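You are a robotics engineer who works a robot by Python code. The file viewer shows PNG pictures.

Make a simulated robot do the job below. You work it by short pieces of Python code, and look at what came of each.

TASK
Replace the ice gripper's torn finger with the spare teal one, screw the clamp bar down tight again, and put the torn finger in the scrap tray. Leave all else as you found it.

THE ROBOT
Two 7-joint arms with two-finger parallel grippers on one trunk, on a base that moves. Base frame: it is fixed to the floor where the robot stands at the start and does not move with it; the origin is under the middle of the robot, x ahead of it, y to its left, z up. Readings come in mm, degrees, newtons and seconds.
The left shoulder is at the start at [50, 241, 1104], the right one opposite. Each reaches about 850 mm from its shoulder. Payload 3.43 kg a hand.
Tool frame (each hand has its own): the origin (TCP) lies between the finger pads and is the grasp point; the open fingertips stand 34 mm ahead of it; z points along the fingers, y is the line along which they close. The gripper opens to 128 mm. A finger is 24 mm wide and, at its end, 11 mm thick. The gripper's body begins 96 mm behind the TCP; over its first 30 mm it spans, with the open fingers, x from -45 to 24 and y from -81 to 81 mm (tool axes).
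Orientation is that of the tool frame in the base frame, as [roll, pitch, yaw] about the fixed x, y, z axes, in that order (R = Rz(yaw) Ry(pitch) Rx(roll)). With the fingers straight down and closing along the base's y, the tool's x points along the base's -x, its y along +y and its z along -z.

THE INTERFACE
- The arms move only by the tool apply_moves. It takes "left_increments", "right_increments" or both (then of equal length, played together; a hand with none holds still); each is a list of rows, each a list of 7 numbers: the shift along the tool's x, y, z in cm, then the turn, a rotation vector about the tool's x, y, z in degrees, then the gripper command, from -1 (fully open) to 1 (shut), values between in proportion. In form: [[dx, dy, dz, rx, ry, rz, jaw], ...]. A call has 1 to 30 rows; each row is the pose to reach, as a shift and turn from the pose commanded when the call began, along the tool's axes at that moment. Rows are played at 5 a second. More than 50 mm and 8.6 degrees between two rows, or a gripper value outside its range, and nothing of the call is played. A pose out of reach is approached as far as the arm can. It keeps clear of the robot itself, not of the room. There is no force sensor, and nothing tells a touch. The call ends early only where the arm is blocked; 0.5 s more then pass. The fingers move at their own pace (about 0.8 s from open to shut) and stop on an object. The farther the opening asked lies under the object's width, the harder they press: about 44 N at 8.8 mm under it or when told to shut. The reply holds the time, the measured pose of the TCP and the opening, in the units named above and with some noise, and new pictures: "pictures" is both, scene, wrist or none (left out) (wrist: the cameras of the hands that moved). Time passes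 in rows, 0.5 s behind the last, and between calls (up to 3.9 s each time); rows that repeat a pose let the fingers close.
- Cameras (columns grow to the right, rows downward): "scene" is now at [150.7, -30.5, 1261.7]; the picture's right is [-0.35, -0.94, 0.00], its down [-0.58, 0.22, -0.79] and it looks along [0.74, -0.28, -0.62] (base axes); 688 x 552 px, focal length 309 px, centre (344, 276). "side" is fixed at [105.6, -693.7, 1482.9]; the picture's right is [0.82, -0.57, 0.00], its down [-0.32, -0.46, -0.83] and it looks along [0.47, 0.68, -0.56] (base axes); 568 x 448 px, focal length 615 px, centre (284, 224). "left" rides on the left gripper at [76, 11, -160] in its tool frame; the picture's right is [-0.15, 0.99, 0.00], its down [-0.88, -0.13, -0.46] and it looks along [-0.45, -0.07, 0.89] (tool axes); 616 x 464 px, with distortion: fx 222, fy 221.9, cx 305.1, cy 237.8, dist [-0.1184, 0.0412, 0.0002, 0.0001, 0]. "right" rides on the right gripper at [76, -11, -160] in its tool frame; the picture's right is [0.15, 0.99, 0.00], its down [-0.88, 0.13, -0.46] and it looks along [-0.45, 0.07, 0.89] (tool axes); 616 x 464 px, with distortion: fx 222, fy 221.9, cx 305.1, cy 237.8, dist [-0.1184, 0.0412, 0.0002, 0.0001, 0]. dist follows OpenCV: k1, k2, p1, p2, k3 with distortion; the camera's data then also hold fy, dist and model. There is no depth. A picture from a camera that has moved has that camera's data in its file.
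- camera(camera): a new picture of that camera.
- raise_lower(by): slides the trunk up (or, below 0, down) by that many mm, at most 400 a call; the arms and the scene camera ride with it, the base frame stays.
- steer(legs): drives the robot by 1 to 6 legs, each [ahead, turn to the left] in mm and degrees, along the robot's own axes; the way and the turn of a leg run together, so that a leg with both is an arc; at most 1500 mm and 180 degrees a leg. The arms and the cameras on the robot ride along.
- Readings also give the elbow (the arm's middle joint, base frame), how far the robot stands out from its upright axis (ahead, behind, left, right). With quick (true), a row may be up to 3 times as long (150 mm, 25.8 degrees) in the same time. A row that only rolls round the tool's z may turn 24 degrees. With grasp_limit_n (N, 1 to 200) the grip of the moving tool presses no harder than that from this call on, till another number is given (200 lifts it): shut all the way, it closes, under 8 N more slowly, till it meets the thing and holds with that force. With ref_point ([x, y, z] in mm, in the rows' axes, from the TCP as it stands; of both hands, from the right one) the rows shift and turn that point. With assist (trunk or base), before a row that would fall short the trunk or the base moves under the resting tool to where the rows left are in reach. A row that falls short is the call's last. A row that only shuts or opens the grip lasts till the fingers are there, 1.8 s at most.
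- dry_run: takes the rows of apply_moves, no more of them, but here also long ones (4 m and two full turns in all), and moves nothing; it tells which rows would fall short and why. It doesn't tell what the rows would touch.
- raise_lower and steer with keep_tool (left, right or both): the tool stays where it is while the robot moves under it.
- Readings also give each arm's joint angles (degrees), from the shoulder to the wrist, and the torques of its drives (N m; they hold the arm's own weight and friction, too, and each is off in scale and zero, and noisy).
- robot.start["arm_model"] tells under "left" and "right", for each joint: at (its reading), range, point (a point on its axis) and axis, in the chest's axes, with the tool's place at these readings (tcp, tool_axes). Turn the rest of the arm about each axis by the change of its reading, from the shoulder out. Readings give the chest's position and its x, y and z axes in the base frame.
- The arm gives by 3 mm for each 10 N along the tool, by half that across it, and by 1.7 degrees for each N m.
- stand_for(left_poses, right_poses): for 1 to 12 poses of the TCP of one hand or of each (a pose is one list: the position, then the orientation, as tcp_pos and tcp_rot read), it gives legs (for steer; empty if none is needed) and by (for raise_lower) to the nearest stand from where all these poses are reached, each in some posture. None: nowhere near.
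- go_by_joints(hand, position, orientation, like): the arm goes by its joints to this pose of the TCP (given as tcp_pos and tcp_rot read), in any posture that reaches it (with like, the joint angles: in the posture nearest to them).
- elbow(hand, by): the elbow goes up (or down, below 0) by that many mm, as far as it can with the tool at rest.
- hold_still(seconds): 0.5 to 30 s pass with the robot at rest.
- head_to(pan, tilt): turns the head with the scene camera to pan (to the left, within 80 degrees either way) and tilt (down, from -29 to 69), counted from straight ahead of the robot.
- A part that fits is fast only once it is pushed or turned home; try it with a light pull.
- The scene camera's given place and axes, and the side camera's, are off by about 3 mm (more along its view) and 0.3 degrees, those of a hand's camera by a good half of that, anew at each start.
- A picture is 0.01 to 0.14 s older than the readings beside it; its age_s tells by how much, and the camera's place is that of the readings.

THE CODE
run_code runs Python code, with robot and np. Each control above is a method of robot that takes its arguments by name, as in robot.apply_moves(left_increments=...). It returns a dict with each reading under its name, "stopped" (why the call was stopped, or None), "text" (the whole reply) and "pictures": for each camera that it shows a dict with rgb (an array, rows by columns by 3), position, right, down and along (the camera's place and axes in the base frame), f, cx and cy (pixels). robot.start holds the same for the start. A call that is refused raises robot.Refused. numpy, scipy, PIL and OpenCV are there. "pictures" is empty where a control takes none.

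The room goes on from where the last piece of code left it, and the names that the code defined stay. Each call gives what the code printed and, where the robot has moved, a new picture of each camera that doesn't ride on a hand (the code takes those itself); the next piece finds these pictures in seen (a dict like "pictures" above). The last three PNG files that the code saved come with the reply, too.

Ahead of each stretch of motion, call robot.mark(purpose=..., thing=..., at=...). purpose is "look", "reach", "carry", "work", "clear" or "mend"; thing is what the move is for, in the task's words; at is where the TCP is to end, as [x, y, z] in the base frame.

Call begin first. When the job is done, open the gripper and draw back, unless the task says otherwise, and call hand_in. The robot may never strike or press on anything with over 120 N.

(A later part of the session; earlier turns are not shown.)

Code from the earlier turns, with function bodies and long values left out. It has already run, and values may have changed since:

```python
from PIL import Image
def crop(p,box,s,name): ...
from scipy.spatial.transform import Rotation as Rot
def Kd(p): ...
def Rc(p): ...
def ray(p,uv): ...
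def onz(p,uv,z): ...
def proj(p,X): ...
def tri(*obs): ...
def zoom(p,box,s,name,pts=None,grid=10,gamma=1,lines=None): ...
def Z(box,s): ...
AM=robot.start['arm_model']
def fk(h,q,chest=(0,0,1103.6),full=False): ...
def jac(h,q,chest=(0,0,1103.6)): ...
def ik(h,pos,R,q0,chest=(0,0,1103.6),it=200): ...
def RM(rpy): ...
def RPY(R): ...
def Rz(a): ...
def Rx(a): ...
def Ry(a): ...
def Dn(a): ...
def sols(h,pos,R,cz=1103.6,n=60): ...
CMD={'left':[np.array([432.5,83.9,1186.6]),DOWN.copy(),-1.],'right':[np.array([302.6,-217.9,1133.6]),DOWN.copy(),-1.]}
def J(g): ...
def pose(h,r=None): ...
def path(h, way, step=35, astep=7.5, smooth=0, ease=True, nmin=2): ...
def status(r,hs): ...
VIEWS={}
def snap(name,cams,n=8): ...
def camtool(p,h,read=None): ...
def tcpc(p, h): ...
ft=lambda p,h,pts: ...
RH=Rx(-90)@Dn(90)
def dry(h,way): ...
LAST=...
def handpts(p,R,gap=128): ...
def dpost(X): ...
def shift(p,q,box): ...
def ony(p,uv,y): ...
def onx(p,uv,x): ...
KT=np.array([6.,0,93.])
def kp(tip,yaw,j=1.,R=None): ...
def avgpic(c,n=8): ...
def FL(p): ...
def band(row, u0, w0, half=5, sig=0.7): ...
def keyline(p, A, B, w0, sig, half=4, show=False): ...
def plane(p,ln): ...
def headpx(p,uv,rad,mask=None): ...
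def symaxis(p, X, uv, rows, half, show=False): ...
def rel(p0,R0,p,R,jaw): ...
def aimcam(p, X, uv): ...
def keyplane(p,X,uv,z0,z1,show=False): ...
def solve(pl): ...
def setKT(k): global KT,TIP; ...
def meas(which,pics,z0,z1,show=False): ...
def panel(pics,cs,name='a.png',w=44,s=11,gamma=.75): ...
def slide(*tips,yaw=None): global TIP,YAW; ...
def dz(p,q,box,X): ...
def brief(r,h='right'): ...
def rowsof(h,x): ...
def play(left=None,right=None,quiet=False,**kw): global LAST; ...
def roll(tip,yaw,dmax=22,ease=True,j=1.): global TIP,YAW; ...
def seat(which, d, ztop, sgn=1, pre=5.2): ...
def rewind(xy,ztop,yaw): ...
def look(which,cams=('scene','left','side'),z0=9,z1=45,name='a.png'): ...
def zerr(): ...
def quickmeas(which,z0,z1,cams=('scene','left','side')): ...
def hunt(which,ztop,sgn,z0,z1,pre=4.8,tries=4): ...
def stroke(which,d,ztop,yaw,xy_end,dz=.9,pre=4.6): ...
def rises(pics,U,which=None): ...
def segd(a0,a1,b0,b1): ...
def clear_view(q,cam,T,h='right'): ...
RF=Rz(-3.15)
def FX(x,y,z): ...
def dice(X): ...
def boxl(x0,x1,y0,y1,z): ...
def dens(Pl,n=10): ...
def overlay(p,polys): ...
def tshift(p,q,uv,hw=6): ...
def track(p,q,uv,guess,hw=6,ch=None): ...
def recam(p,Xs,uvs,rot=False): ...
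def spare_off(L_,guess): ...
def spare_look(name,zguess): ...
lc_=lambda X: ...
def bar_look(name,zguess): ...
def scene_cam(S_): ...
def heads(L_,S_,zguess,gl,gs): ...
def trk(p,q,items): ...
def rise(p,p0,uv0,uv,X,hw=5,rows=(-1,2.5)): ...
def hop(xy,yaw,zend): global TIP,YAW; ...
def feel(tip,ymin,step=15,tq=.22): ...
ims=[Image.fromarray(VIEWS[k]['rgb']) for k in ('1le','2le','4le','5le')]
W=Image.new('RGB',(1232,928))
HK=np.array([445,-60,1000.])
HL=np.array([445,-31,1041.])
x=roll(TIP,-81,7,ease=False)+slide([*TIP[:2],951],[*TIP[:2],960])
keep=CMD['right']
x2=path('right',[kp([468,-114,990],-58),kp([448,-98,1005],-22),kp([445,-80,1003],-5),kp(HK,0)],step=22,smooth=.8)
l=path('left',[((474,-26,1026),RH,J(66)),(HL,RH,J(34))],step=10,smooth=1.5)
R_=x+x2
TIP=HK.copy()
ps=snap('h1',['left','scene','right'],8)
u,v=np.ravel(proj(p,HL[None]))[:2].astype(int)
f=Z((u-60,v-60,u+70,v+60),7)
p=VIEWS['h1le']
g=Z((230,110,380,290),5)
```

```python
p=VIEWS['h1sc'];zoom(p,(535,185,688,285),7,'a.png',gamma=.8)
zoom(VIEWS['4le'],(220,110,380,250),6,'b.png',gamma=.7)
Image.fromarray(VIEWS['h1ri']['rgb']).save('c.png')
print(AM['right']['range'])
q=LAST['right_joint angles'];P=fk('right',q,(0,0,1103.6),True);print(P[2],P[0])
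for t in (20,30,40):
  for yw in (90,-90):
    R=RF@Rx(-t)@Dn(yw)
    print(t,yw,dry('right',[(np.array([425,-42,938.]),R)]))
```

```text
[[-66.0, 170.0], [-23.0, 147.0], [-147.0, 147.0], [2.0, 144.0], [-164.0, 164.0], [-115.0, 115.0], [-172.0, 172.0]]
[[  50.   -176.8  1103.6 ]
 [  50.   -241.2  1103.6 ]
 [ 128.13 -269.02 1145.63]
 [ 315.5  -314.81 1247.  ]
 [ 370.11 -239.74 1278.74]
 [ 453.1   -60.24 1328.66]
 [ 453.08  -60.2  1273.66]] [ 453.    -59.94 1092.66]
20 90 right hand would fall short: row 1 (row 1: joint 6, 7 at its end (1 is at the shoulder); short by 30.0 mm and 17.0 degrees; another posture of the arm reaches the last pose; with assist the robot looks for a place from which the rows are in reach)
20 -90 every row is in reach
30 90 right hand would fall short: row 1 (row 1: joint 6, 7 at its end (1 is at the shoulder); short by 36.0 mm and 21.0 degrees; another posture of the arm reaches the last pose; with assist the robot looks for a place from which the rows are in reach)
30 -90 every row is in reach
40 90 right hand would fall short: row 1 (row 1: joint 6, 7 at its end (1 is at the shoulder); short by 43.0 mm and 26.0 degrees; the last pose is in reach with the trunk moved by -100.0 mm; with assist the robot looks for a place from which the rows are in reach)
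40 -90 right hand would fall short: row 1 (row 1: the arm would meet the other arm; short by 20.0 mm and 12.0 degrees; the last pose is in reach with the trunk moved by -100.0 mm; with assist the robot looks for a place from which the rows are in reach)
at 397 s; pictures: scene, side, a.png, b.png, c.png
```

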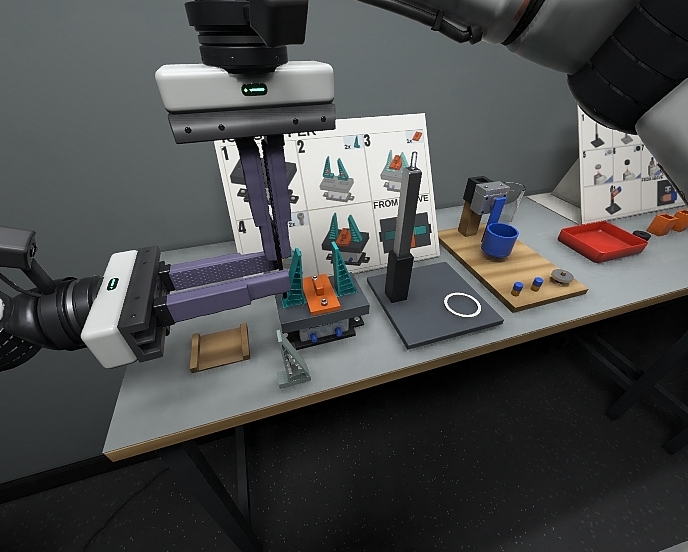

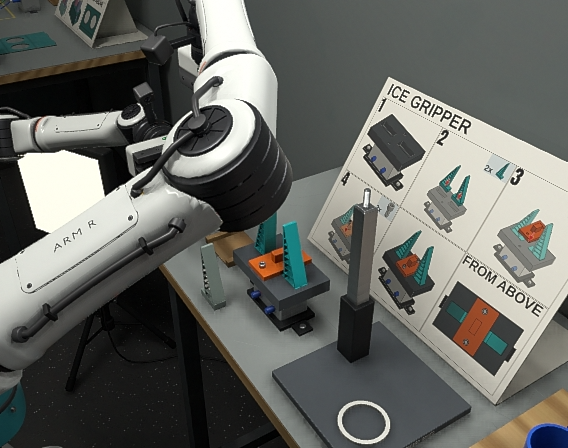

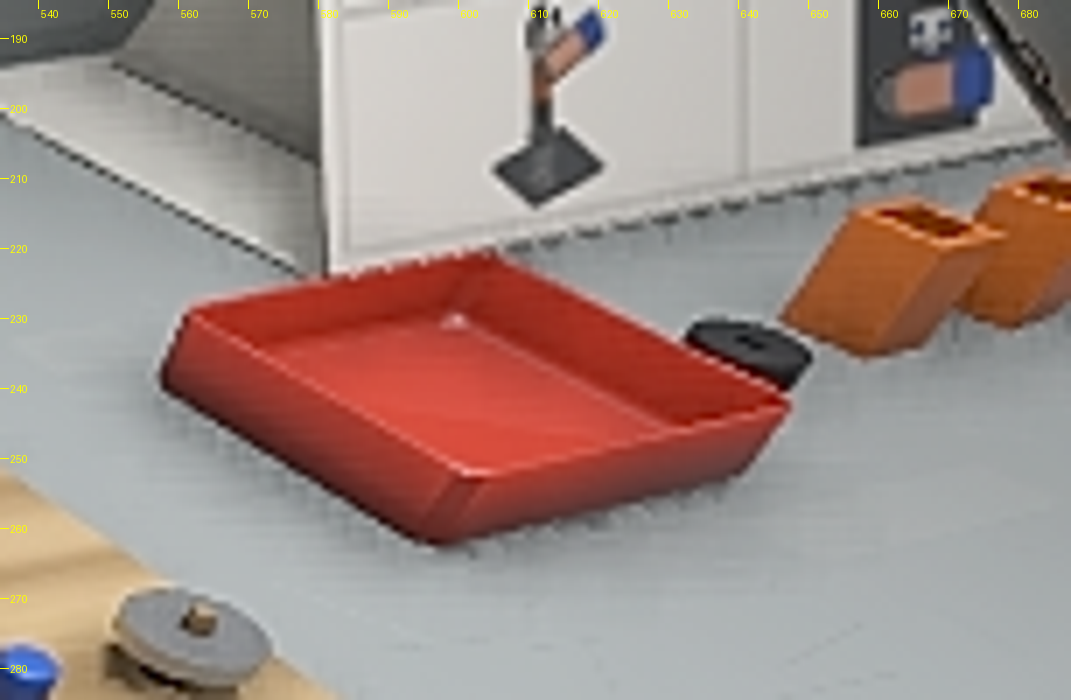

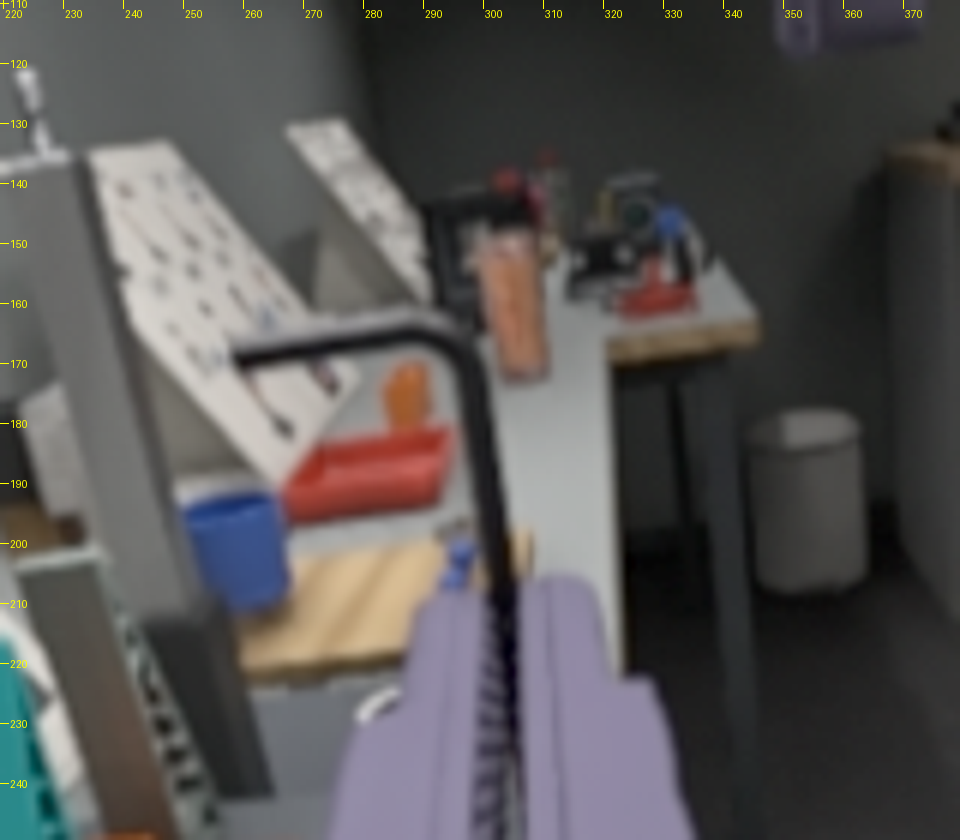

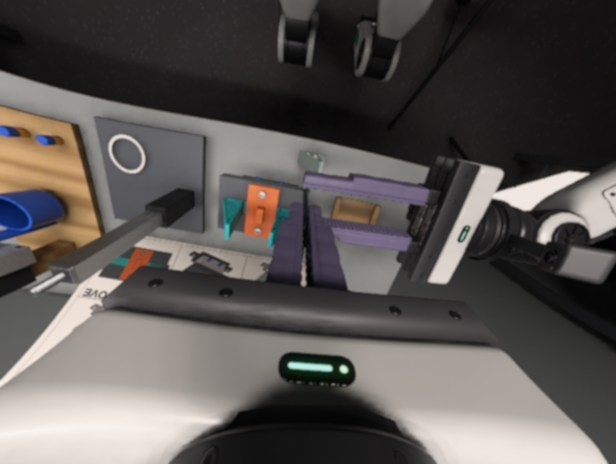

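```python
p=VIEWS['h1sc'];f=Z((535,185,688,285),7)
for z in (880,885,890):
    print(z,[onz(p,f(*q),z).round(0) for q in ((183,313),(468,475),(797,403),(488,247))])
print('bottom',[onz(p,f(*q),860).round(0) for q in ((158,385),(430,548),(750,475))],'floor corner',onz(p,f(455,320),862).round(0))
q0=np.array(LAST['right_joint angles'])
for t in (25,30,35):
    R=RF@Rx(-t)@Dn(-90)
    q,e=ik('right',np.array([425,-42,938.]),R,q0);print('pick',t,q.round(0),round(e,2))
    for az in (20,39):
      for P in ((520,-822,941),(510,-803,941)):
        Rt=Rz(az)@Rx(-t)@Dn(-90);w=np.array(P)-236*Rt[:,2]
        print('   ',az,P,np.linalg.norm(w-(50,-241,1103.6)).round(0),dry('right',[(np.array(P,float),Rt)])[:170])
```

```text
880 [array([ 593., -774.,  880.]), array([ 484., -768.,  880.]), array([ 476., -913.,  880.]), array([ 589., -924.,  880.])]
885 [array([ 587., -764.,  885.]), array([ 480., -759.,  885.]), array([ 471., -901.,  885.]), array([ 583., -912.,  885.])]
890 [array([ 581., -755.,  890.]), array([ 475., -749.,  890.]), array([ 467., -890.,  890.]), array([ 578., -900.,  890.])]
bottom [array([ 581., -760.,  860.]), array([ 477., -755.,  860.]), array([ 468., -895.,  860.])] floor corner [ 574. -899.  862.]
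pick 25 [ 116.   -2. -113.   82.  -65.   97.  -13.] 0.0
    20 (520, -822, 941) 656.0 right hand would fall short: row 1 (row 1: the arm is stretched; short by 63.0 mm and 6.0 degrees; no clear posture reaches the last pose from here; it does with the base
    20 (510, -803, 941) 635.0 right hand would fall short: row 1 (row 1: the arm is stretched; short by 32.0 mm and 3.0 degrees; no clear posture reaches the last pose from here; it does with the base
    39 (520, -822, 941) 650.0 right hand would fall short: row 1 (row 1: joint 7 at its end (1 is at the shoulder); short by 56.0 mm and 4.0 degrees; no clear posture reaches the last pose from here; 
    39 (510, -803, 941) 629.0 right hand would fall short: row 1 (row 1: joint 7 at its end (1 is at the shoulder); short by 23.0 mm and 2.0 degrees; no clear posture reaches the last pose from here; 
pick 30 [ 116.   -5. -115.   79.  -65.  100.  -13.] 0.0
    20 (520, -822, 941) 638.0 right hand would fall short: row 1 (row 1: the arm is stretched; short by 37.0 mm and 4.0 degrees; no clear posture reaches the last pose from here; it does with the base
    20 (510, -803, 941) 618.0 right hand would fall short: row 1 (row 1: joint 4 at its end (1 is at the shoulder); short by 5.0 mm and 0.0 degrees; no clear posture reaches the last pose from here; i
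    39 (520, -822, 941) 631.0 right hand would fall short: row 1 (row 1: joint 7 at its end (1 is at the shoulder); short by 26.0 mm and 2.0 degrees; no clear posture reaches the last pose from here; 
    39 (510, -803, 941) 610.0 every row is in reach
pick 35 [ 115.   -9. -116.   75.  -65.  104.  -14.] 0.0
    20 (520, -822, 941) 622.0 right hand would fall short: row 1 (row 1: the arm is stretched; short by 11.0 mm and 1.0 degrees; no clear posture reaches the last pose from here; it does with the base
    20 (510, -803, 941) 601.0 every row is in reach
    39 (520, -822, 941) 613.0 every row is in reach
    39 (510, -803, 941) 592.0 every row is in reach
at 397 s; pictures: scene, side
```

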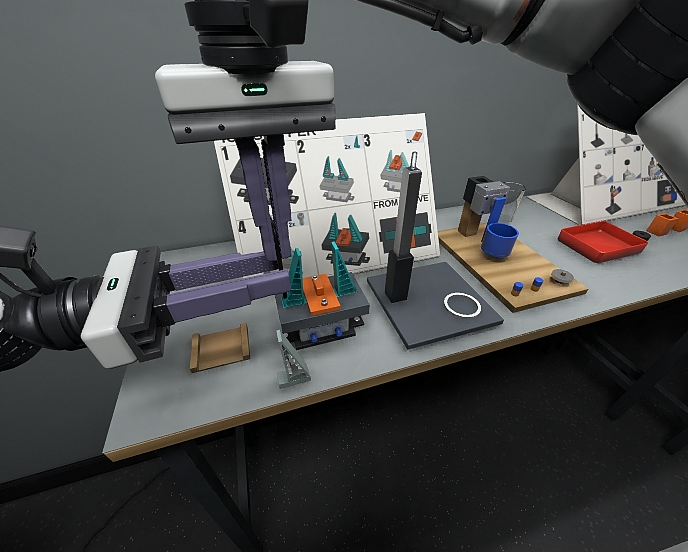

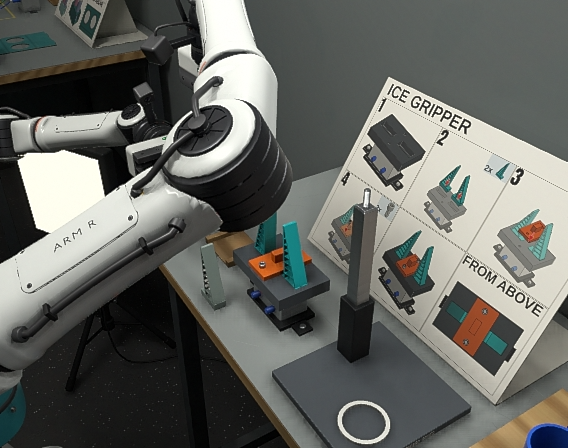

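```python
robot.mark(purpose='reach',thing='hex key',at=HL.tolist())
r=play(left=[(HL,RH,1.)],grasp_limit_n=200)
assert 3.5<r['left_finger_gap']<5.5
pr,Rr,_=CMD['right']
robot.mark(purpose='clear',thing='hex key',at=[452,-60,1140])
r=play(right=[(pr,Rr,J(26))])
ps=snap('h2',['left'],4)
KUP=np.array([505.8,58.3,935.]);RK=Dn(86.3)
robot.mark(purpose='carry',thing='hex key',at=KUP.tolist())
rr=path('right',[(pr+(0,0,50),Rr,J(28)),((425,-80,1140),Dn(-93.15),J(32))],step=20,astep=7,smooth=.7)
hold=tuple(CMD['left'])
ll=[hold]*3+path('left',[((452,5,1042),Rx(-82)@Dn(90),1.),((476,48,1030),Rx(-45)@Dn(88),1.),((505.8,58.3,970),Rx(-4)@RK,1.),(KUP,RK,1.)],step=28,astep=7,smooth=1.2)
KL=np.array([[-41,0,29],[53,0,29],[53,-32,29]],float)
for i,a in enumerate(ll):
    b=rr[min(i,len(rr)-1)];A=handpts(a[0],a[1],5);B=handpts(b[0],b[1],32);K=a[0]+KL@a[1].T
    print(i,a[0].round(0),b[0].round(0),'hands',np.linalg.norm(A[:,None]-B[None],axis=2).min().round(0),'ice',round(dice(np.r_[A,K])),'key zmin',K[:,2].min().round(0),K[1].round(0))
r=play(left=ll,right=rr)
ps=snap('h3',['left','scene'],8)
zoom(ps[0],(230,130,390,290),6,'a.png',gamma=.8)
zoom(ps[1],(150,270,280,390),7,'b.png',gamma=.8)
```

```text
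t 397.4 stopped None chest [-0.5, -1.1, 1102.2]
  left pos [ 444.7  -29.1 1042.2] err [-0.3   1.93  1.18] rot err [ 0.28  0.11 -0.  ] gap 4.5 
     q [57.2, 41.6, -58.6, 105.5, 140.0, -37.7, 112.9] tq [11.95, 0.86, 7.05, 2.47, 0.5, 0.62, -0.02]
t 398.2 stopped None chest [-0.5, -1.1, 1102.2]
  right pos [ 452.6  -60.  1092.8] err [ 0.22 -0.83 -0.2 ] rot err [-0.1  0.  -0.1] gap 26.1 
     q [118.3, 17.3, -88.7, 79.2, -64.8, 104.0, -114.6] tq [13.35, 0.61, 5.61, -2.4, 0.01, 0.06, 0.0]
0 [ 445.  -31. 1041.] [ 452.  -59. 1104.] hands 18.0 ice 42 key zmin 1000.0 [ 445.  -60. 1094.]
1 [ 445.  -31. 1041.] [ 452.  -59. 1123.] hands 36.0 ice 42 key zmin 1000.0 [ 445.  -60. 1094.]
2 [ 445.  -31. 1041.] [ 452.  -59. 1138.] hands 52.0 ice 42 key zmin 1000.0 [ 445.  -60. 1094.]
3 [ 448.  -17. 1041.] [ 451.  -61. 1143.] hands 58.0 ice 50 key zmin 999.0 [ 448.  -49. 1093.]
4 [ 452.    1. 1041.] [ 449.  -62. 1143.] hands 61.0 ice 64 key zmin 996.0 [ 452.  -36. 1089.]
5 [ 457.   14. 1039.] [ 447.  -64. 1142.] hands 68.0 ice 73 key zmin 992.0 [ 457.  -29. 1083.]
6 [ 461.   22. 1037.] [ 445.  -65. 1142.] hands 76.0 ice 78 key zmin 988.0 [ 460.  -25. 1075.]
7 [ 466.   29. 1035.] [ 443.  -67. 1142.] hands 85.0 ice 80 key zmin 985.0 [ 464.  -22. 1068.]
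8 [ 470.   37. 1033.] [ 441.  -68. 1142.] hands 95.0 ice 80 key zmin 983.0 [ 468.  -17. 1059.]
9 [ 474.   44. 1030.] [ 439.  -70. 1142.] hands 96.0 ice 80 key zmin 980.0 [ 472.  -13. 1050.]
10 [ 479.   48. 1024.] [ 437.  -71. 1141.] hands 87.0 ice 79 key zmin 975.0 [ 477.  -11. 1037.]
11 [ 483.   51. 1015.] [ 435.  -73. 1141.] hands 80.0 ice 79 key zmin 968.0 [ 481.   -9. 1022.]
12 [ 488.   52. 1005.] [ 433.  -74. 1141.] hands 75.0 ice 74 key zmin 961.0 [ 486.   -8. 1005.]
13 [493.  54. 996.] [ 431.  -76. 1141.] hands 75.0 ice 71 key zmin 954.0 [490.  -6. 988.]
14 [498.  56. 986.] [ 429.  -77. 1140.] hands 76.0 ice 68 key zmin 948.0 [495.  -3. 972.]
15 [502.  57. 975.] [ 427.  -79. 1140.] hands 64.0 ice 66 key zmin 940.0 [499.   0. 954.]
16 [505.  58. 959.] [ 426.  -80. 1140.] hands 60.0 ice 64 key zmin 928.0 [502.   4. 933.]
17 [506.  58. 943.] [ 425.  -80. 1140.] hands 56.0 ice 65 key zmin 913.0 [502.   5. 915.]
18 [506.  58. 935.] [ 425.  -80. 1140.] hands 56.0 ice 66 key zmin 906.0 [502.   5. 906.]
t 402.5 stopped None chest [-0.6, -1.0, 1101.8]
  left pos [505.2  57.5 936.4] err [-0.6  -0.77  1.38] rot err [-0.1   0.01  0.2 ] gap 4.4 
     q [102.6, 17.0, -95.8, 79.2, 102.3, -90.2, 148.1] tq [15.1, -0.63, 6.52, -1.32, -0.12, 0.04, -0.06]
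  right pos [ 424.5  -80.3 1140.4] err [-0.48 -0.33  0.4 ] rot err [ 0.1  -0.01  0.05] gap 31.0 
     q [139.9, 18.0, -110.6, 80.5, -43.7, 96.5, -30.6] tq [11.5, 0.46, 4.59, -4.16, -0.02, 0.02, -0.05]
at 402 s; pictures: scene, side, a.png, b.png
```

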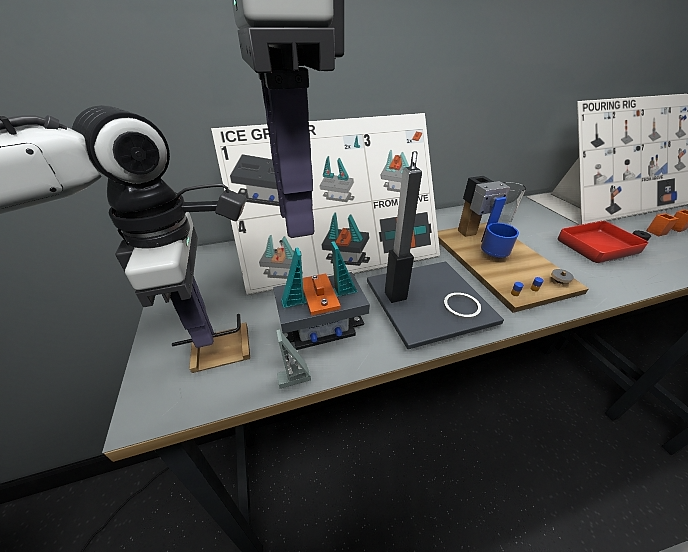

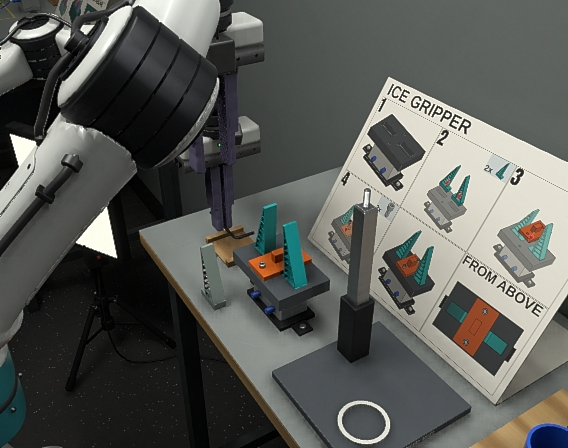

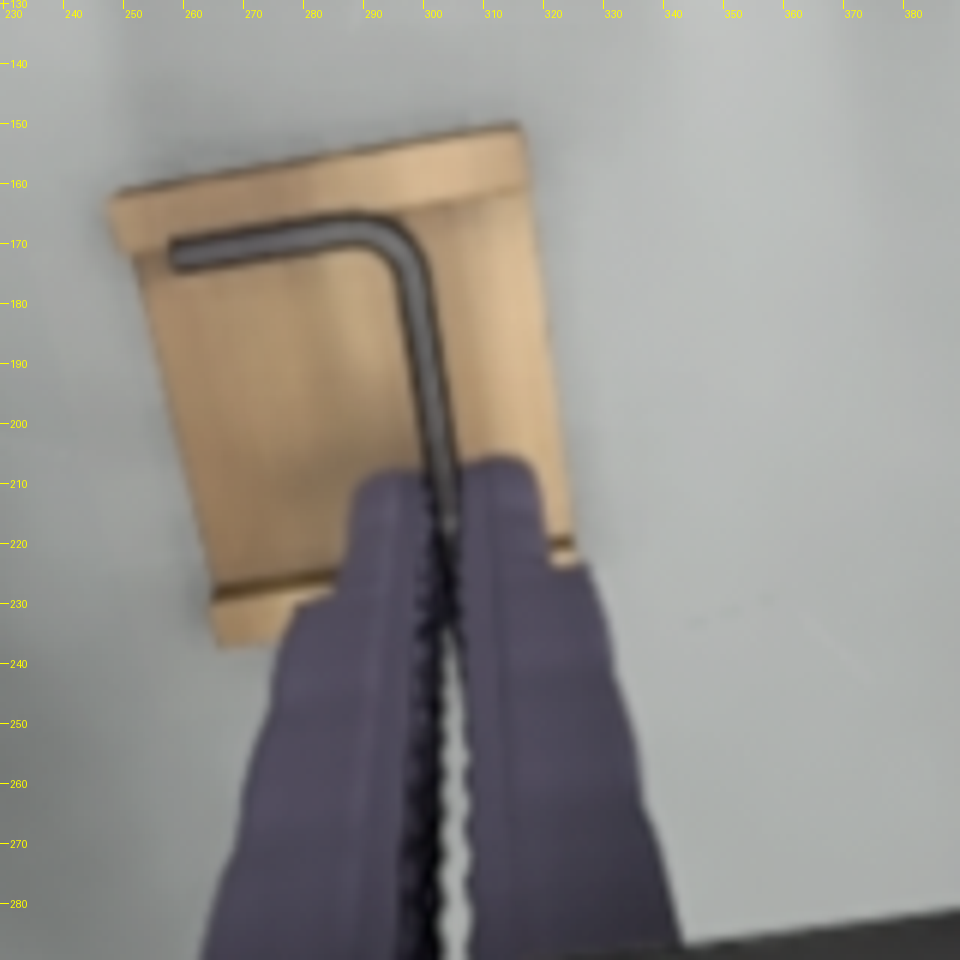

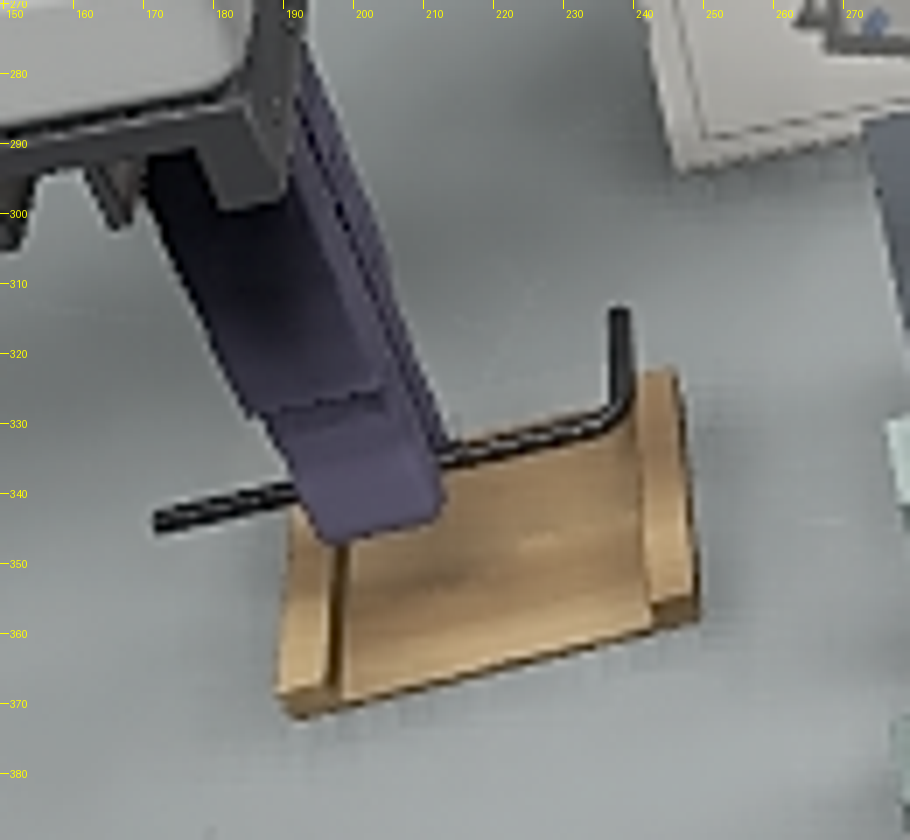

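```python
f=Z((150,270,280,390),7);p=VIEWS['h3sc']
for z in (905,907,909): print(z,[onz(p,f(*q),z).round(1) for q in ((153,522),(620,308),(622,380))])
print('rail now',[onz(p,f(*q),872).round(1) for q in ((675,369),(693,595),(648,603),(277,692),(326,683))])
p0=VIEWS['0sc'];g=Z((158,313,258,393),9)
print('orig',[onz(p0,g(*q),874).round(1) for q in ((200,416),(768,141),(772,240))])
print('rail orig',[onz(p0,g(*q),872).round(1) for q in ((800,91),(818,380),(765,390),(288,503),(350,493))])
p=VIEWS['h3le'];h=Z((230,130,390,290),6)
for z in (905,907,909): print('L',z,[onz(p,h(*q),z).round(1) for q in ((170,257),(330,230),(415,300),(442,460))])
print('L rail',[onz(p,h(*q),872).round(1) for q in ((107,197),(520,123),(527,188),(122,253),(212,600),(574,545))])
print('tri short tip',tri([VIEWS['h3sc'],VIEWS['h3le']],[f(620,310),h(170,257)]))
```

```text
905 [array([514.9, 100.9, 905. ]), array([545.1,   3.5, 905. ]), array([521.7,   5.4, 905. ])]
907 [array([512.9, 100.2, 907. ]), array([542.9,   3.3, 907. ]), array([519.6,   5.2, 907. ])]
909 [array([510.8,  99.5, 909. ]), array([540.7,   3.1, 909. ]), array([517.5,   5. , 909. ])]
rail now [array([555.3,  -3.8, 872. ]), array([484.3,   0.7, 872. ]), array([485.6,  10.2, 872. ]), array([489.8,  86. , 872. ]), array([488.5,  76.3, 872. ])]
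orig [array([512.5,  99.2, 874. ]), array([542.1,   2.6, 874. ]), array([517.5,   4.6, 874. ])]
rail orig [array([555.1,  -4.4, 872. ]), array([484.8,   0.9, 872. ]), array([485.9,   9.7, 872. ]), array([490.4,  85.7, 872. ]), array([488.9,  76.1, 872. ])]
L 905 [array([536.8,   8.6, 905. ]), array([513.5,   9.8, 905. ]), array([504.,  22., 905.]), array([505.3,  46.5, 905. ])]
L 907 [array([536.3,   8.3, 907. ]), array([513.3,   9.5, 907. ]), array([503.8,  21.6, 907. ]), array([505.1,  45.8, 907. ])]
L 909 [array([535.8,   8. , 909. ]), array([513. ,   9.2, 909. ]), array([503.7,  21.2, 909. ]), array([504.9,  45.1, 909. ])]
L rail [array([552.3,   1.3, 872. ]), array([483.8,   4.3, 872. ]), array([484.6,  14.6, 872. ]), array([552.6,  10.6, 872. ]), array([555.7,  75.3, 872. ]), array([487.8,  78.3, 872. ])]
Traceback (most recent call last):
  File "code109", line 10, in <module>
    print('tri short tip',tri([VIEWS['h3sc'],VIEWS['h3le']],[f(620,310),h(170,257)]))
                          ~~~^^^^^^^^^^^^^^^^^^^^^^^^^^^^^^^^^^^^^^^^^^^^^^^^^^^^^^^
  File "code2", line 25, in tri
    o,v=ray(p,uv);M=np.eye(3)-np.outer(v,v);A+=M;b+=M@o;L.append((o,M))
        ~~~^^^^^^
  File "code2", line 14, in ray
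    n=cv2.undistortPointsIter(np.array([[uv]],float),K,d,None,None,(3,100,1e-9))[0,0]
                              ~~~~~~~~^^^^^^^^^^^^^^
TypeError: float() argument must be a string or a real number, not 'dict'
at 402 s; pictures: none, as the robot has not moved
```

```python
KD=np.array([505.8,57.3,902.6])
robot.mark(purpose='carry',thing='hex key',at=KD.tolist())
r=play(left=[(np.array([505.8,57.6,z]),RK,1.) for z in (924,912,905.5)]+[(KD,RK,1.)])
ps=snap('h4',['scene'],4)
LREST=np.array([340,320,1090.])
robot.mark(purpose='clear',thing='hex key',at=LREST.tolist())
r=play(left=[(KD,RK,J(22))])
ll=path('left',[(KD+(0,0,55),RK,J(24)),((470,140,1020),Dn(75),J(60)),(LREST,Dn(40),-1.)],step=36,smooth=1.)
RP=RF@Rx(-40)@Dn(-90);TG=np.array([425.4,-42,938.])-12*RP[:,2];PRE=TG-52*RP[:,2]
rr=[tuple(CMD['right'])]*6+path('right',[((425,-25,1060),RF@Rx(-22)@Dn(-90),J(32)),(PRE,RP,J(32))],step=24,astep=6,smooth=1.2)
for i in range(max(len(ll),len(rr))):
    a=ll[min(i,len(ll)-1)];b=rr[min(i,len(rr)-1)];A=handpts(a[0],a[1],(1-a[2])*64);B=handpts(b[0],b[1],32)
    A=np.r_[A,[a[0]-236*a[1][:,2]]];B=np.r_[B,[b[0]-236*b[1][:,2]]]
    print(i,a[0].round(0),b[0].round(0),'hands',np.linalg.norm(A[:,None]-B[None],axis=2).min().round(0),'ice',round(dice(B)))
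zoom(ps[0],(150,270,280,390),7,'b.png',gamma=.8)
print(dry('left',[q[:2] for q in ll]))
```

```text
t 403.4 stopped None chest [-0.6, -1.1, 1101.9]
  left pos [506.3  55.4 904.9] err [ 0.47 -1.87  2.28] rot err [-0.01 -0.1   0.2 ] gap 4.4 
     q [99.5, 17.0, -97.1, 80.0, 99.7, -87.4, 148.7] tq [14.75, -0.82, 6.35, -0.7, -0.23, 0.26, -0.02]
t 404.2 stopped None chest [-0.5, -1.1, 1101.8]
  left pos [505.9  55.6 902.7] err [ 0.07 -1.67  0.08] rot err [-0.01 -0.1   0.2 ] gap 21.4 
     q [99.4, 17.0, -97.1, 80.0, 99.6, -87.3, 148.8] tq [15.21, 0.41, 6.26, -0.36, -0.12, 0.15, -0.07]
0 [506.  57. 922.] [ 425.  -80. 1140.] hands 59.0 ice 92
1 [503.  64. 952.] [ 425.  -80. 1140.] hands 56.0 ice 92
2 [495.  82. 976.] [ 425.  -80. 1140.] hands 61.0 ice 92
3 [484. 108. 996.] [ 425.  -80. 1140.] hands 82.0 ice 92
4 [ 471.  134. 1014.] [ 425.  -80. 1140.] hands 103.0 ice 92
5 [ 455.  160. 1028.] [ 425.  -80. 1140.] hands 107.0 ice 92
6 [ 436.  187. 1038.] [ 425.  -73. 1130.] hands 103.0 ice 83
7 [ 417.  214. 1049.] [ 425.  -60. 1111.] hands 102.0 ice 70
8 [ 398.  240. 1059.] [ 425.  -47. 1092.] hands 89.0 ice 60
9 [ 378.  267. 1069.] [ 425.  -34. 1072.] hands 86.0 ice 56
10 [ 359.  293. 1080.] [ 425.  -24. 1052.] hands 95.0 ice 57
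11 [ 346.  312. 1087.] [ 426.  -15. 1031.] hands 109.0 ice 57
12 [ 340.  320. 1090.] [ 427.   -8. 1009.] hands 107.0 ice 56
13 [ 340.  320. 1090.] [427.  -3. 994.] hands 99.0 ice 56
14 [ 340.  320. 1090.] [428.  -1. 987.] hands 96.0 ice 55
every row is in reach
at 404 s; pictures: scene, side, b.png
```

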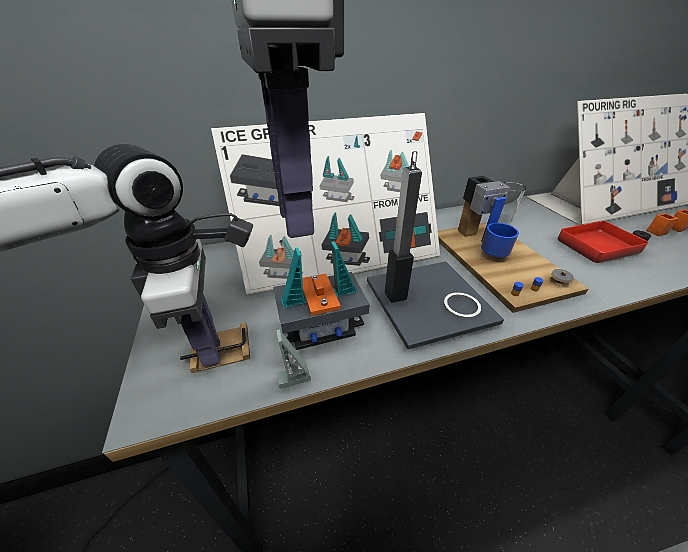

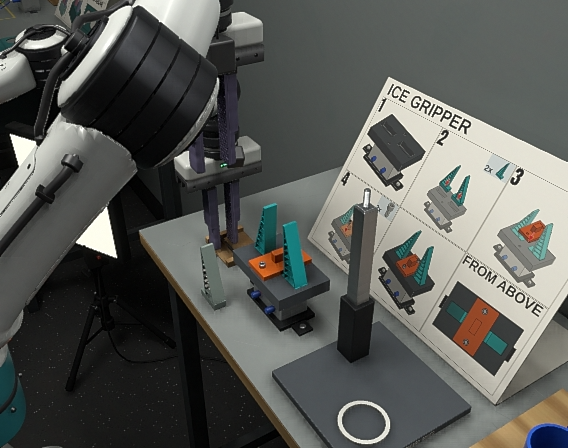

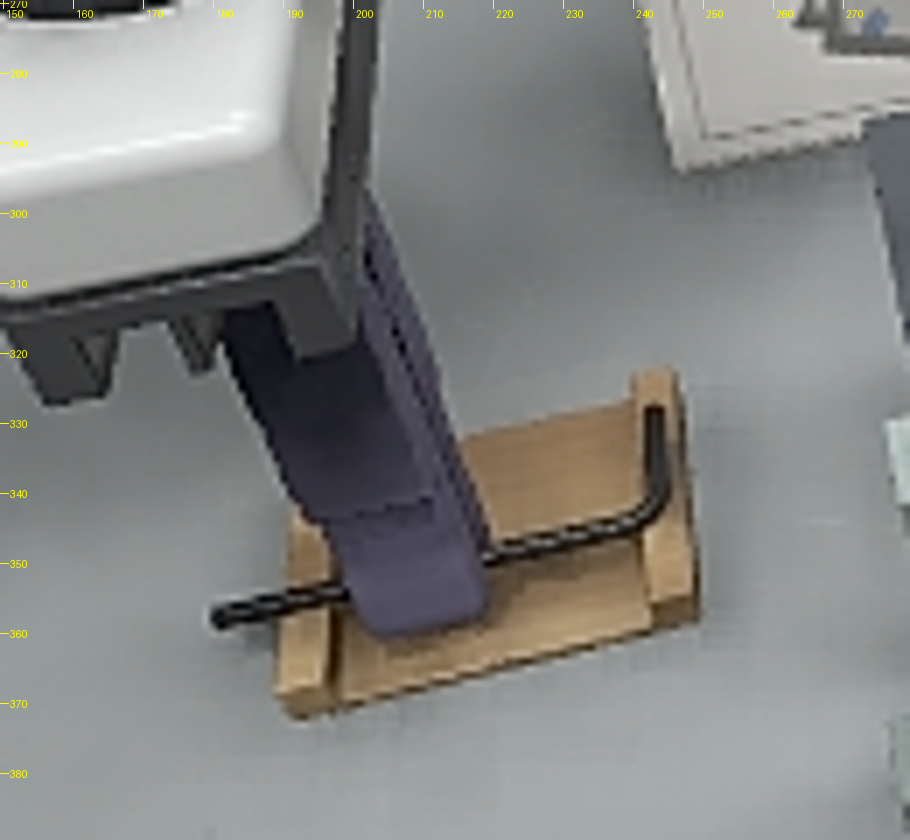

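```python
r=play(left=ll)
robot.mark(purpose='reach',thing='torn finger',at=TG.tolist())
rr=rr[6:]
print(dry('right',[q[:2] for q in rr]))
r=play(right=rr)
ps=snap('p1',['right','scene'],8)
FP=lambda x,y,z: np.array([425.4,-42,0])+RF@np.array([x,y,z],float)
mk=np.array([FP(sx*10,y,z) for sx in (-1,1) for y,z in ((0,957),(16,868),(16,860))])
zoom(ps[0],(220,130,400,300),6,'a.png',gamma=.8,pts=proj(ps[0],mk))
zoom(ps[1],(170,260,340,400),6,'b.png',gamma=.8)
```

```text
t 407.2 stopped None chest [0.6, 0.1, 1106.1]
  left pos [ 339.4  321.  1087.9] err [-0.64  0.99 -2.12] rot err [-0.29 -0.12  0.1 ] gap 127.5 
     q [126.1, 67.6, -88.9, 112.6, 118.1, -115.3, 91.7] tq [8.5, -6.07, 5.54, -1.82, -0.08, -0.03, 0.03]
right hand would fall short: row 8, 9 (row 8: the arm would meet the robot's body; short by 8.0 mm and 2.0 degrees; no clear posture reaches the last pose from here; it does with the base 100.0 mm ahead and 0.0 to the left; it does with the tool turned by [11.0, 8.0, -7.0] degrees about the base axes; with assist the robot looks for a place from which the rows are in reach)
t 409.9 stopped None chest [-0.2, -0.7, 1102.3]
  right pos [ 429.8   -6.9 1000.3] err [ 2.17 -6.01 13.3 ] rot err [ 3.49 -0.28 -0.19] gap 31.0 
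     q [116.8, -15.7, -110.4, 61.2, -65.2, 115.3, -19.3] tq [13.53, 3.64, 3.87, -2.75, -0.26, 0.57, 0.04]
at 410 s; pictures: scene, side, a.png, b.png
```

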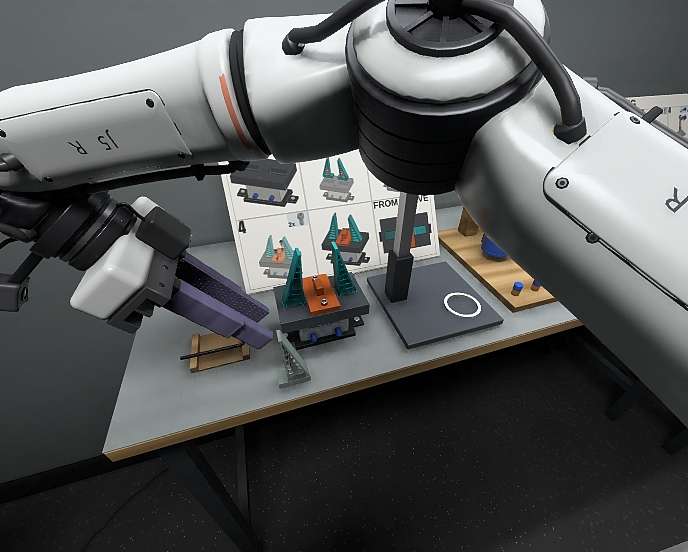

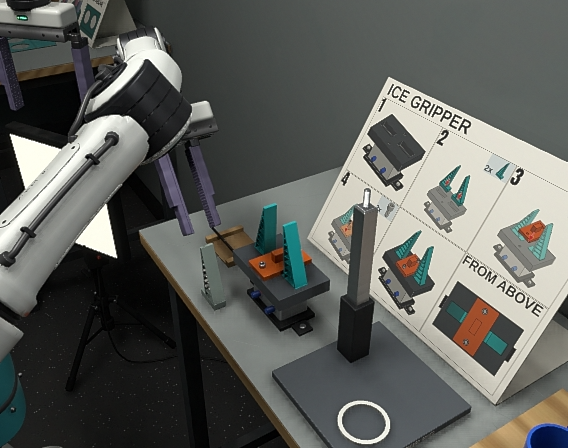

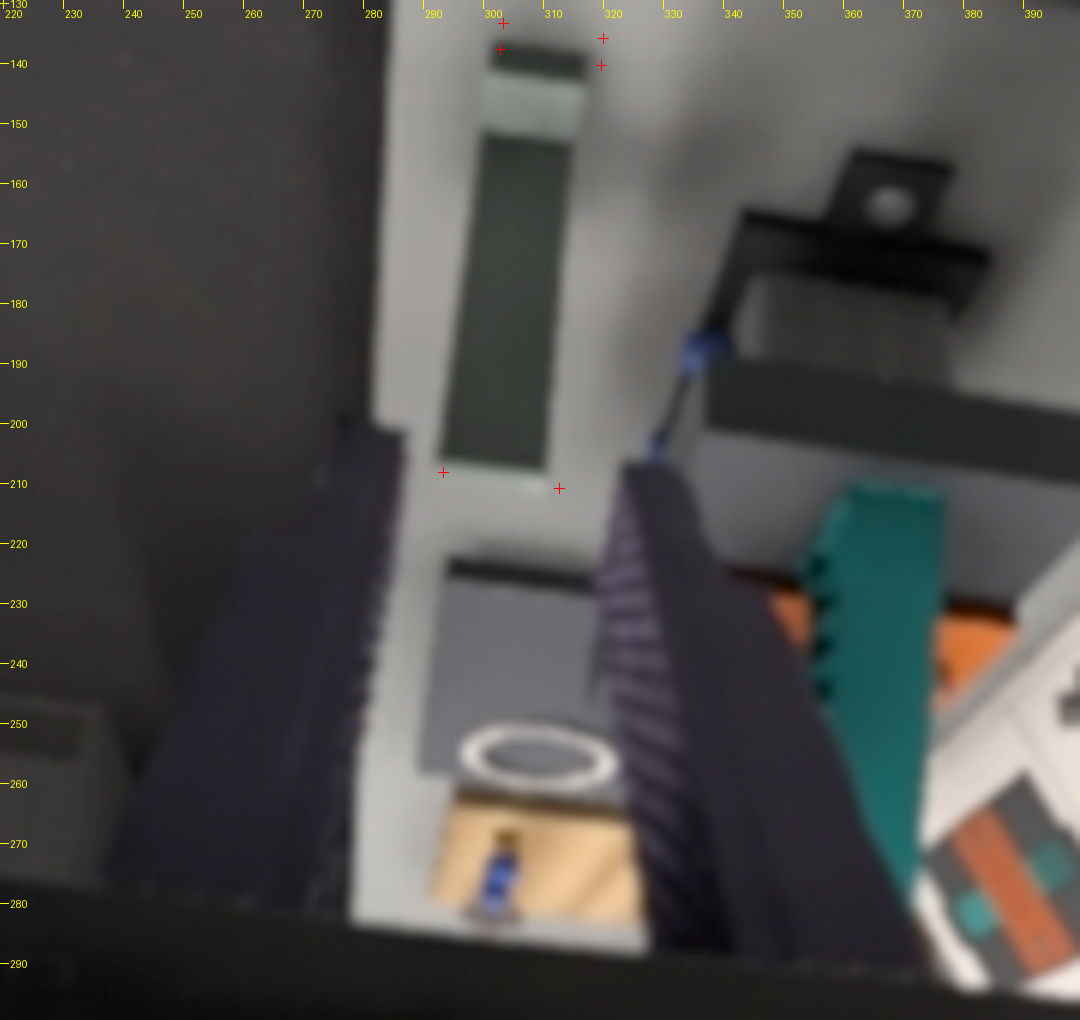

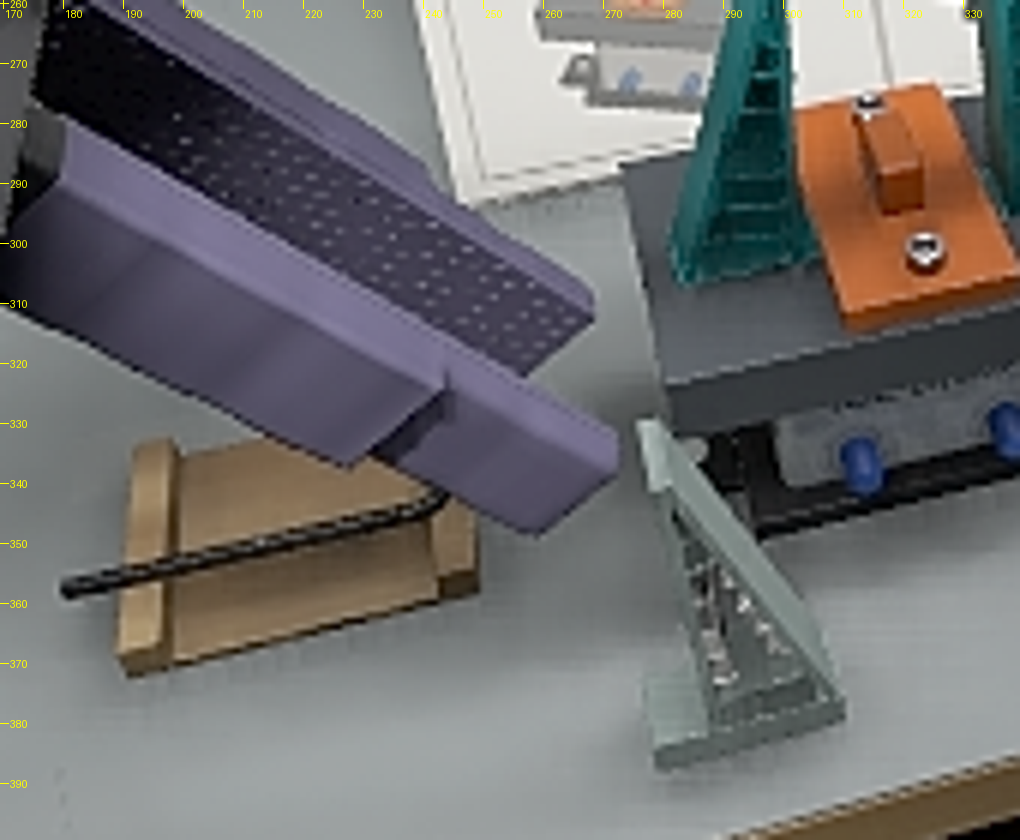

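```python
print(LAST['text'][:1500])
p,R=pose('right');CMD['right']=[p.copy(),R.copy(),J(32)]
print(p,Rot.from_matrix(R@(RF@Dn(-90)).T).as_rotvec(degrees=True))
pr=VIEWS['p1ri'];g=Z((220,130,400,300),6)
print('tip',[onz(pr,g(*q),957).round(1) for q in ((438,460),(547,472))],'toe',[onz(pr,g(*q),860).round(1) for q in ((492,43),(587,53))],'root',[onz(pr,g(*q),868).round(1) for q in ((482,132),(574,143))])
for t in (32,34,35,36,38):
    Rp=RF@Rx(-t)@Dn(-90);T=np.array([424.5,-42,938.])-12*Rp[:,2]
    w=path('right',[(T-30*Rp[:,2],Rp,J(32)),(T,Rp,J(32))],step=20)
    print(t,dry('right',[q[:2] for q in w]+[(T+(0,-5,20),Rp),(T+(-5,-20,50),Rp)])[:200])
```

```text
time_s: 409.9
left_tcp_pos: [340.8, 320.5, 1087.4]
left_tcp_rot: [-180.0, 0.0, -139.8]
left_finger_gap: 127.5
left_joint angles: [126.3, 67.2, -88.8, 112.1, 118.3, -115.6, 91.9]
left_joint torques: [8.58, -5.2, 4.92, -1.39, -0.17, 0.09, -0.02]
left_elbow: [159.5, 520.3, 1184.9]
right_tcp_pos: [429.8, -6.9, 1000.3]
right_tcp_rot: [179.9, 36.5, 86.6]
right_finger_gap: 31.0
right_joint angles: [116.8, -15.7, -110.4, 61.2, -65.2, 115.3, -19.3]
right_joint torques: [13.53, 3.64, 3.87, -2.75, -0.26, 0.57, 0.04]
right_elbow: [315.0, -138.3, 1231.7]
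right hand out of reach, approached as far as the arm can: row 8 (row 8: the arm would meet the robot's body; short by 8.0 mm and 2.0 degrees)
right joints allow a turn about the tool's z of: [0.0, -150.0]
trunk travel left (down, up): [-275.0, 126.0]
robot x, y, heading: [2.1, 4.8, 0.0]
stands out: [500.0, 280.0, 582.0, 304.0]
chest position: [-0.2, -0.7, 1102.3]
chest axes: [[1.0, 0.0, 0.0001], [0.0, 1.0, 0.0002], [-0.0001, -0.0002, 1.0]]
head pan, tilt: [-20.8, 38.0]
[ 429.8   -6.9 1000.3] [-36.45   1.99  -0.21]
tip [array([414.4, -37.8, 957. ]), array([432.9, -38. , 957. ])] toe [array([414.2, -30.5, 860. ]), array([433.3, -30.5, 860. ])] root [array([413.6, -46.6, 868. ]), array([432.8, -46.9, 868. ])]
32 every row is in reach
34 every row is in reach
35 every row is in reach
36 every row is in reach
38 every row is in reach
at 410 s; pictures: scene, side
```

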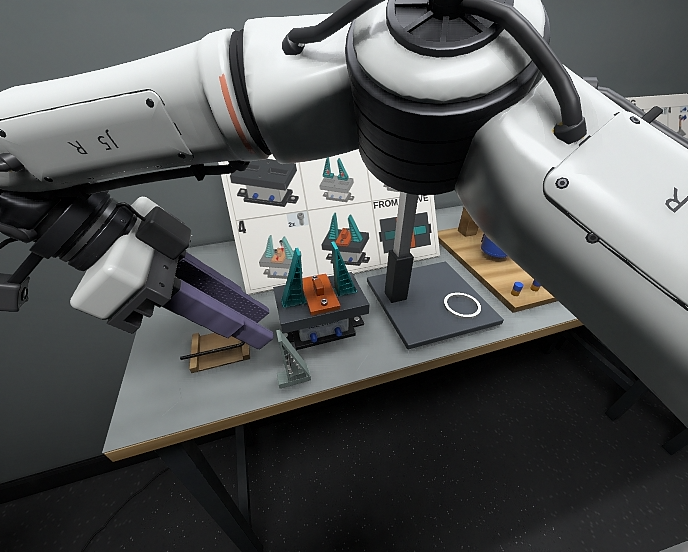

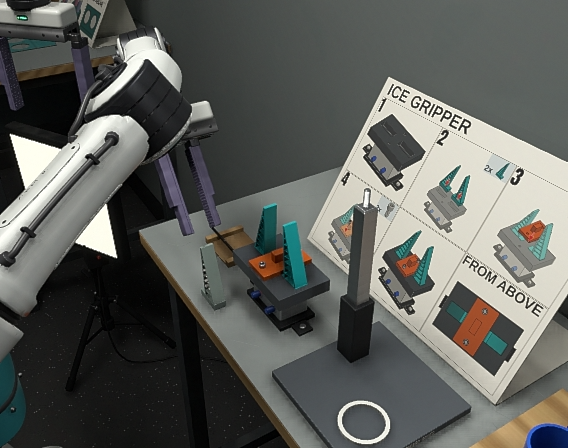

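```python
RP=Rz(-2.3)@Rx(-37)@Dn(-90);TG=np.array([423.8,-43,938.])-11*RP[:,2]
robot.mark(purpose='reach',thing='torn finger',at=TG.round(1).tolist())
w=path('right',[(TG-42*RP[:,2],RP,J(32)),(TG,RP,J(32))],step=16,smooth=.4)
t=dry('right',[q[:2] for q in w]);print(t);assert 'every' in t
r=play(right=w)
ps=snap('p2',['right','scene'],6)
zoom(ps[0],(220,110,400,280),6,'a.png',gamma=.7)
zoom(ps[1],(200,280,340,400),7,'b.png',gamma=.8)
```

```text
every row is in reach
t 411.3 stopped None chest [-0.7, -0.0, 1104.6]
  right pos [421.1 -34.8 948.4] err [-2.95  1.57  1.6 ] rot err [0.1  0.08 0.34] gap 31.0 
     q [115.6, -11.4, -116.2, 73.4, -64.5, 106.1, -15.1] tq [13.08, 3.45, 4.34, -2.96, -0.19, 0.67, 0.01]
at 411 s; pictures: scene, side, a.png, b.png
```

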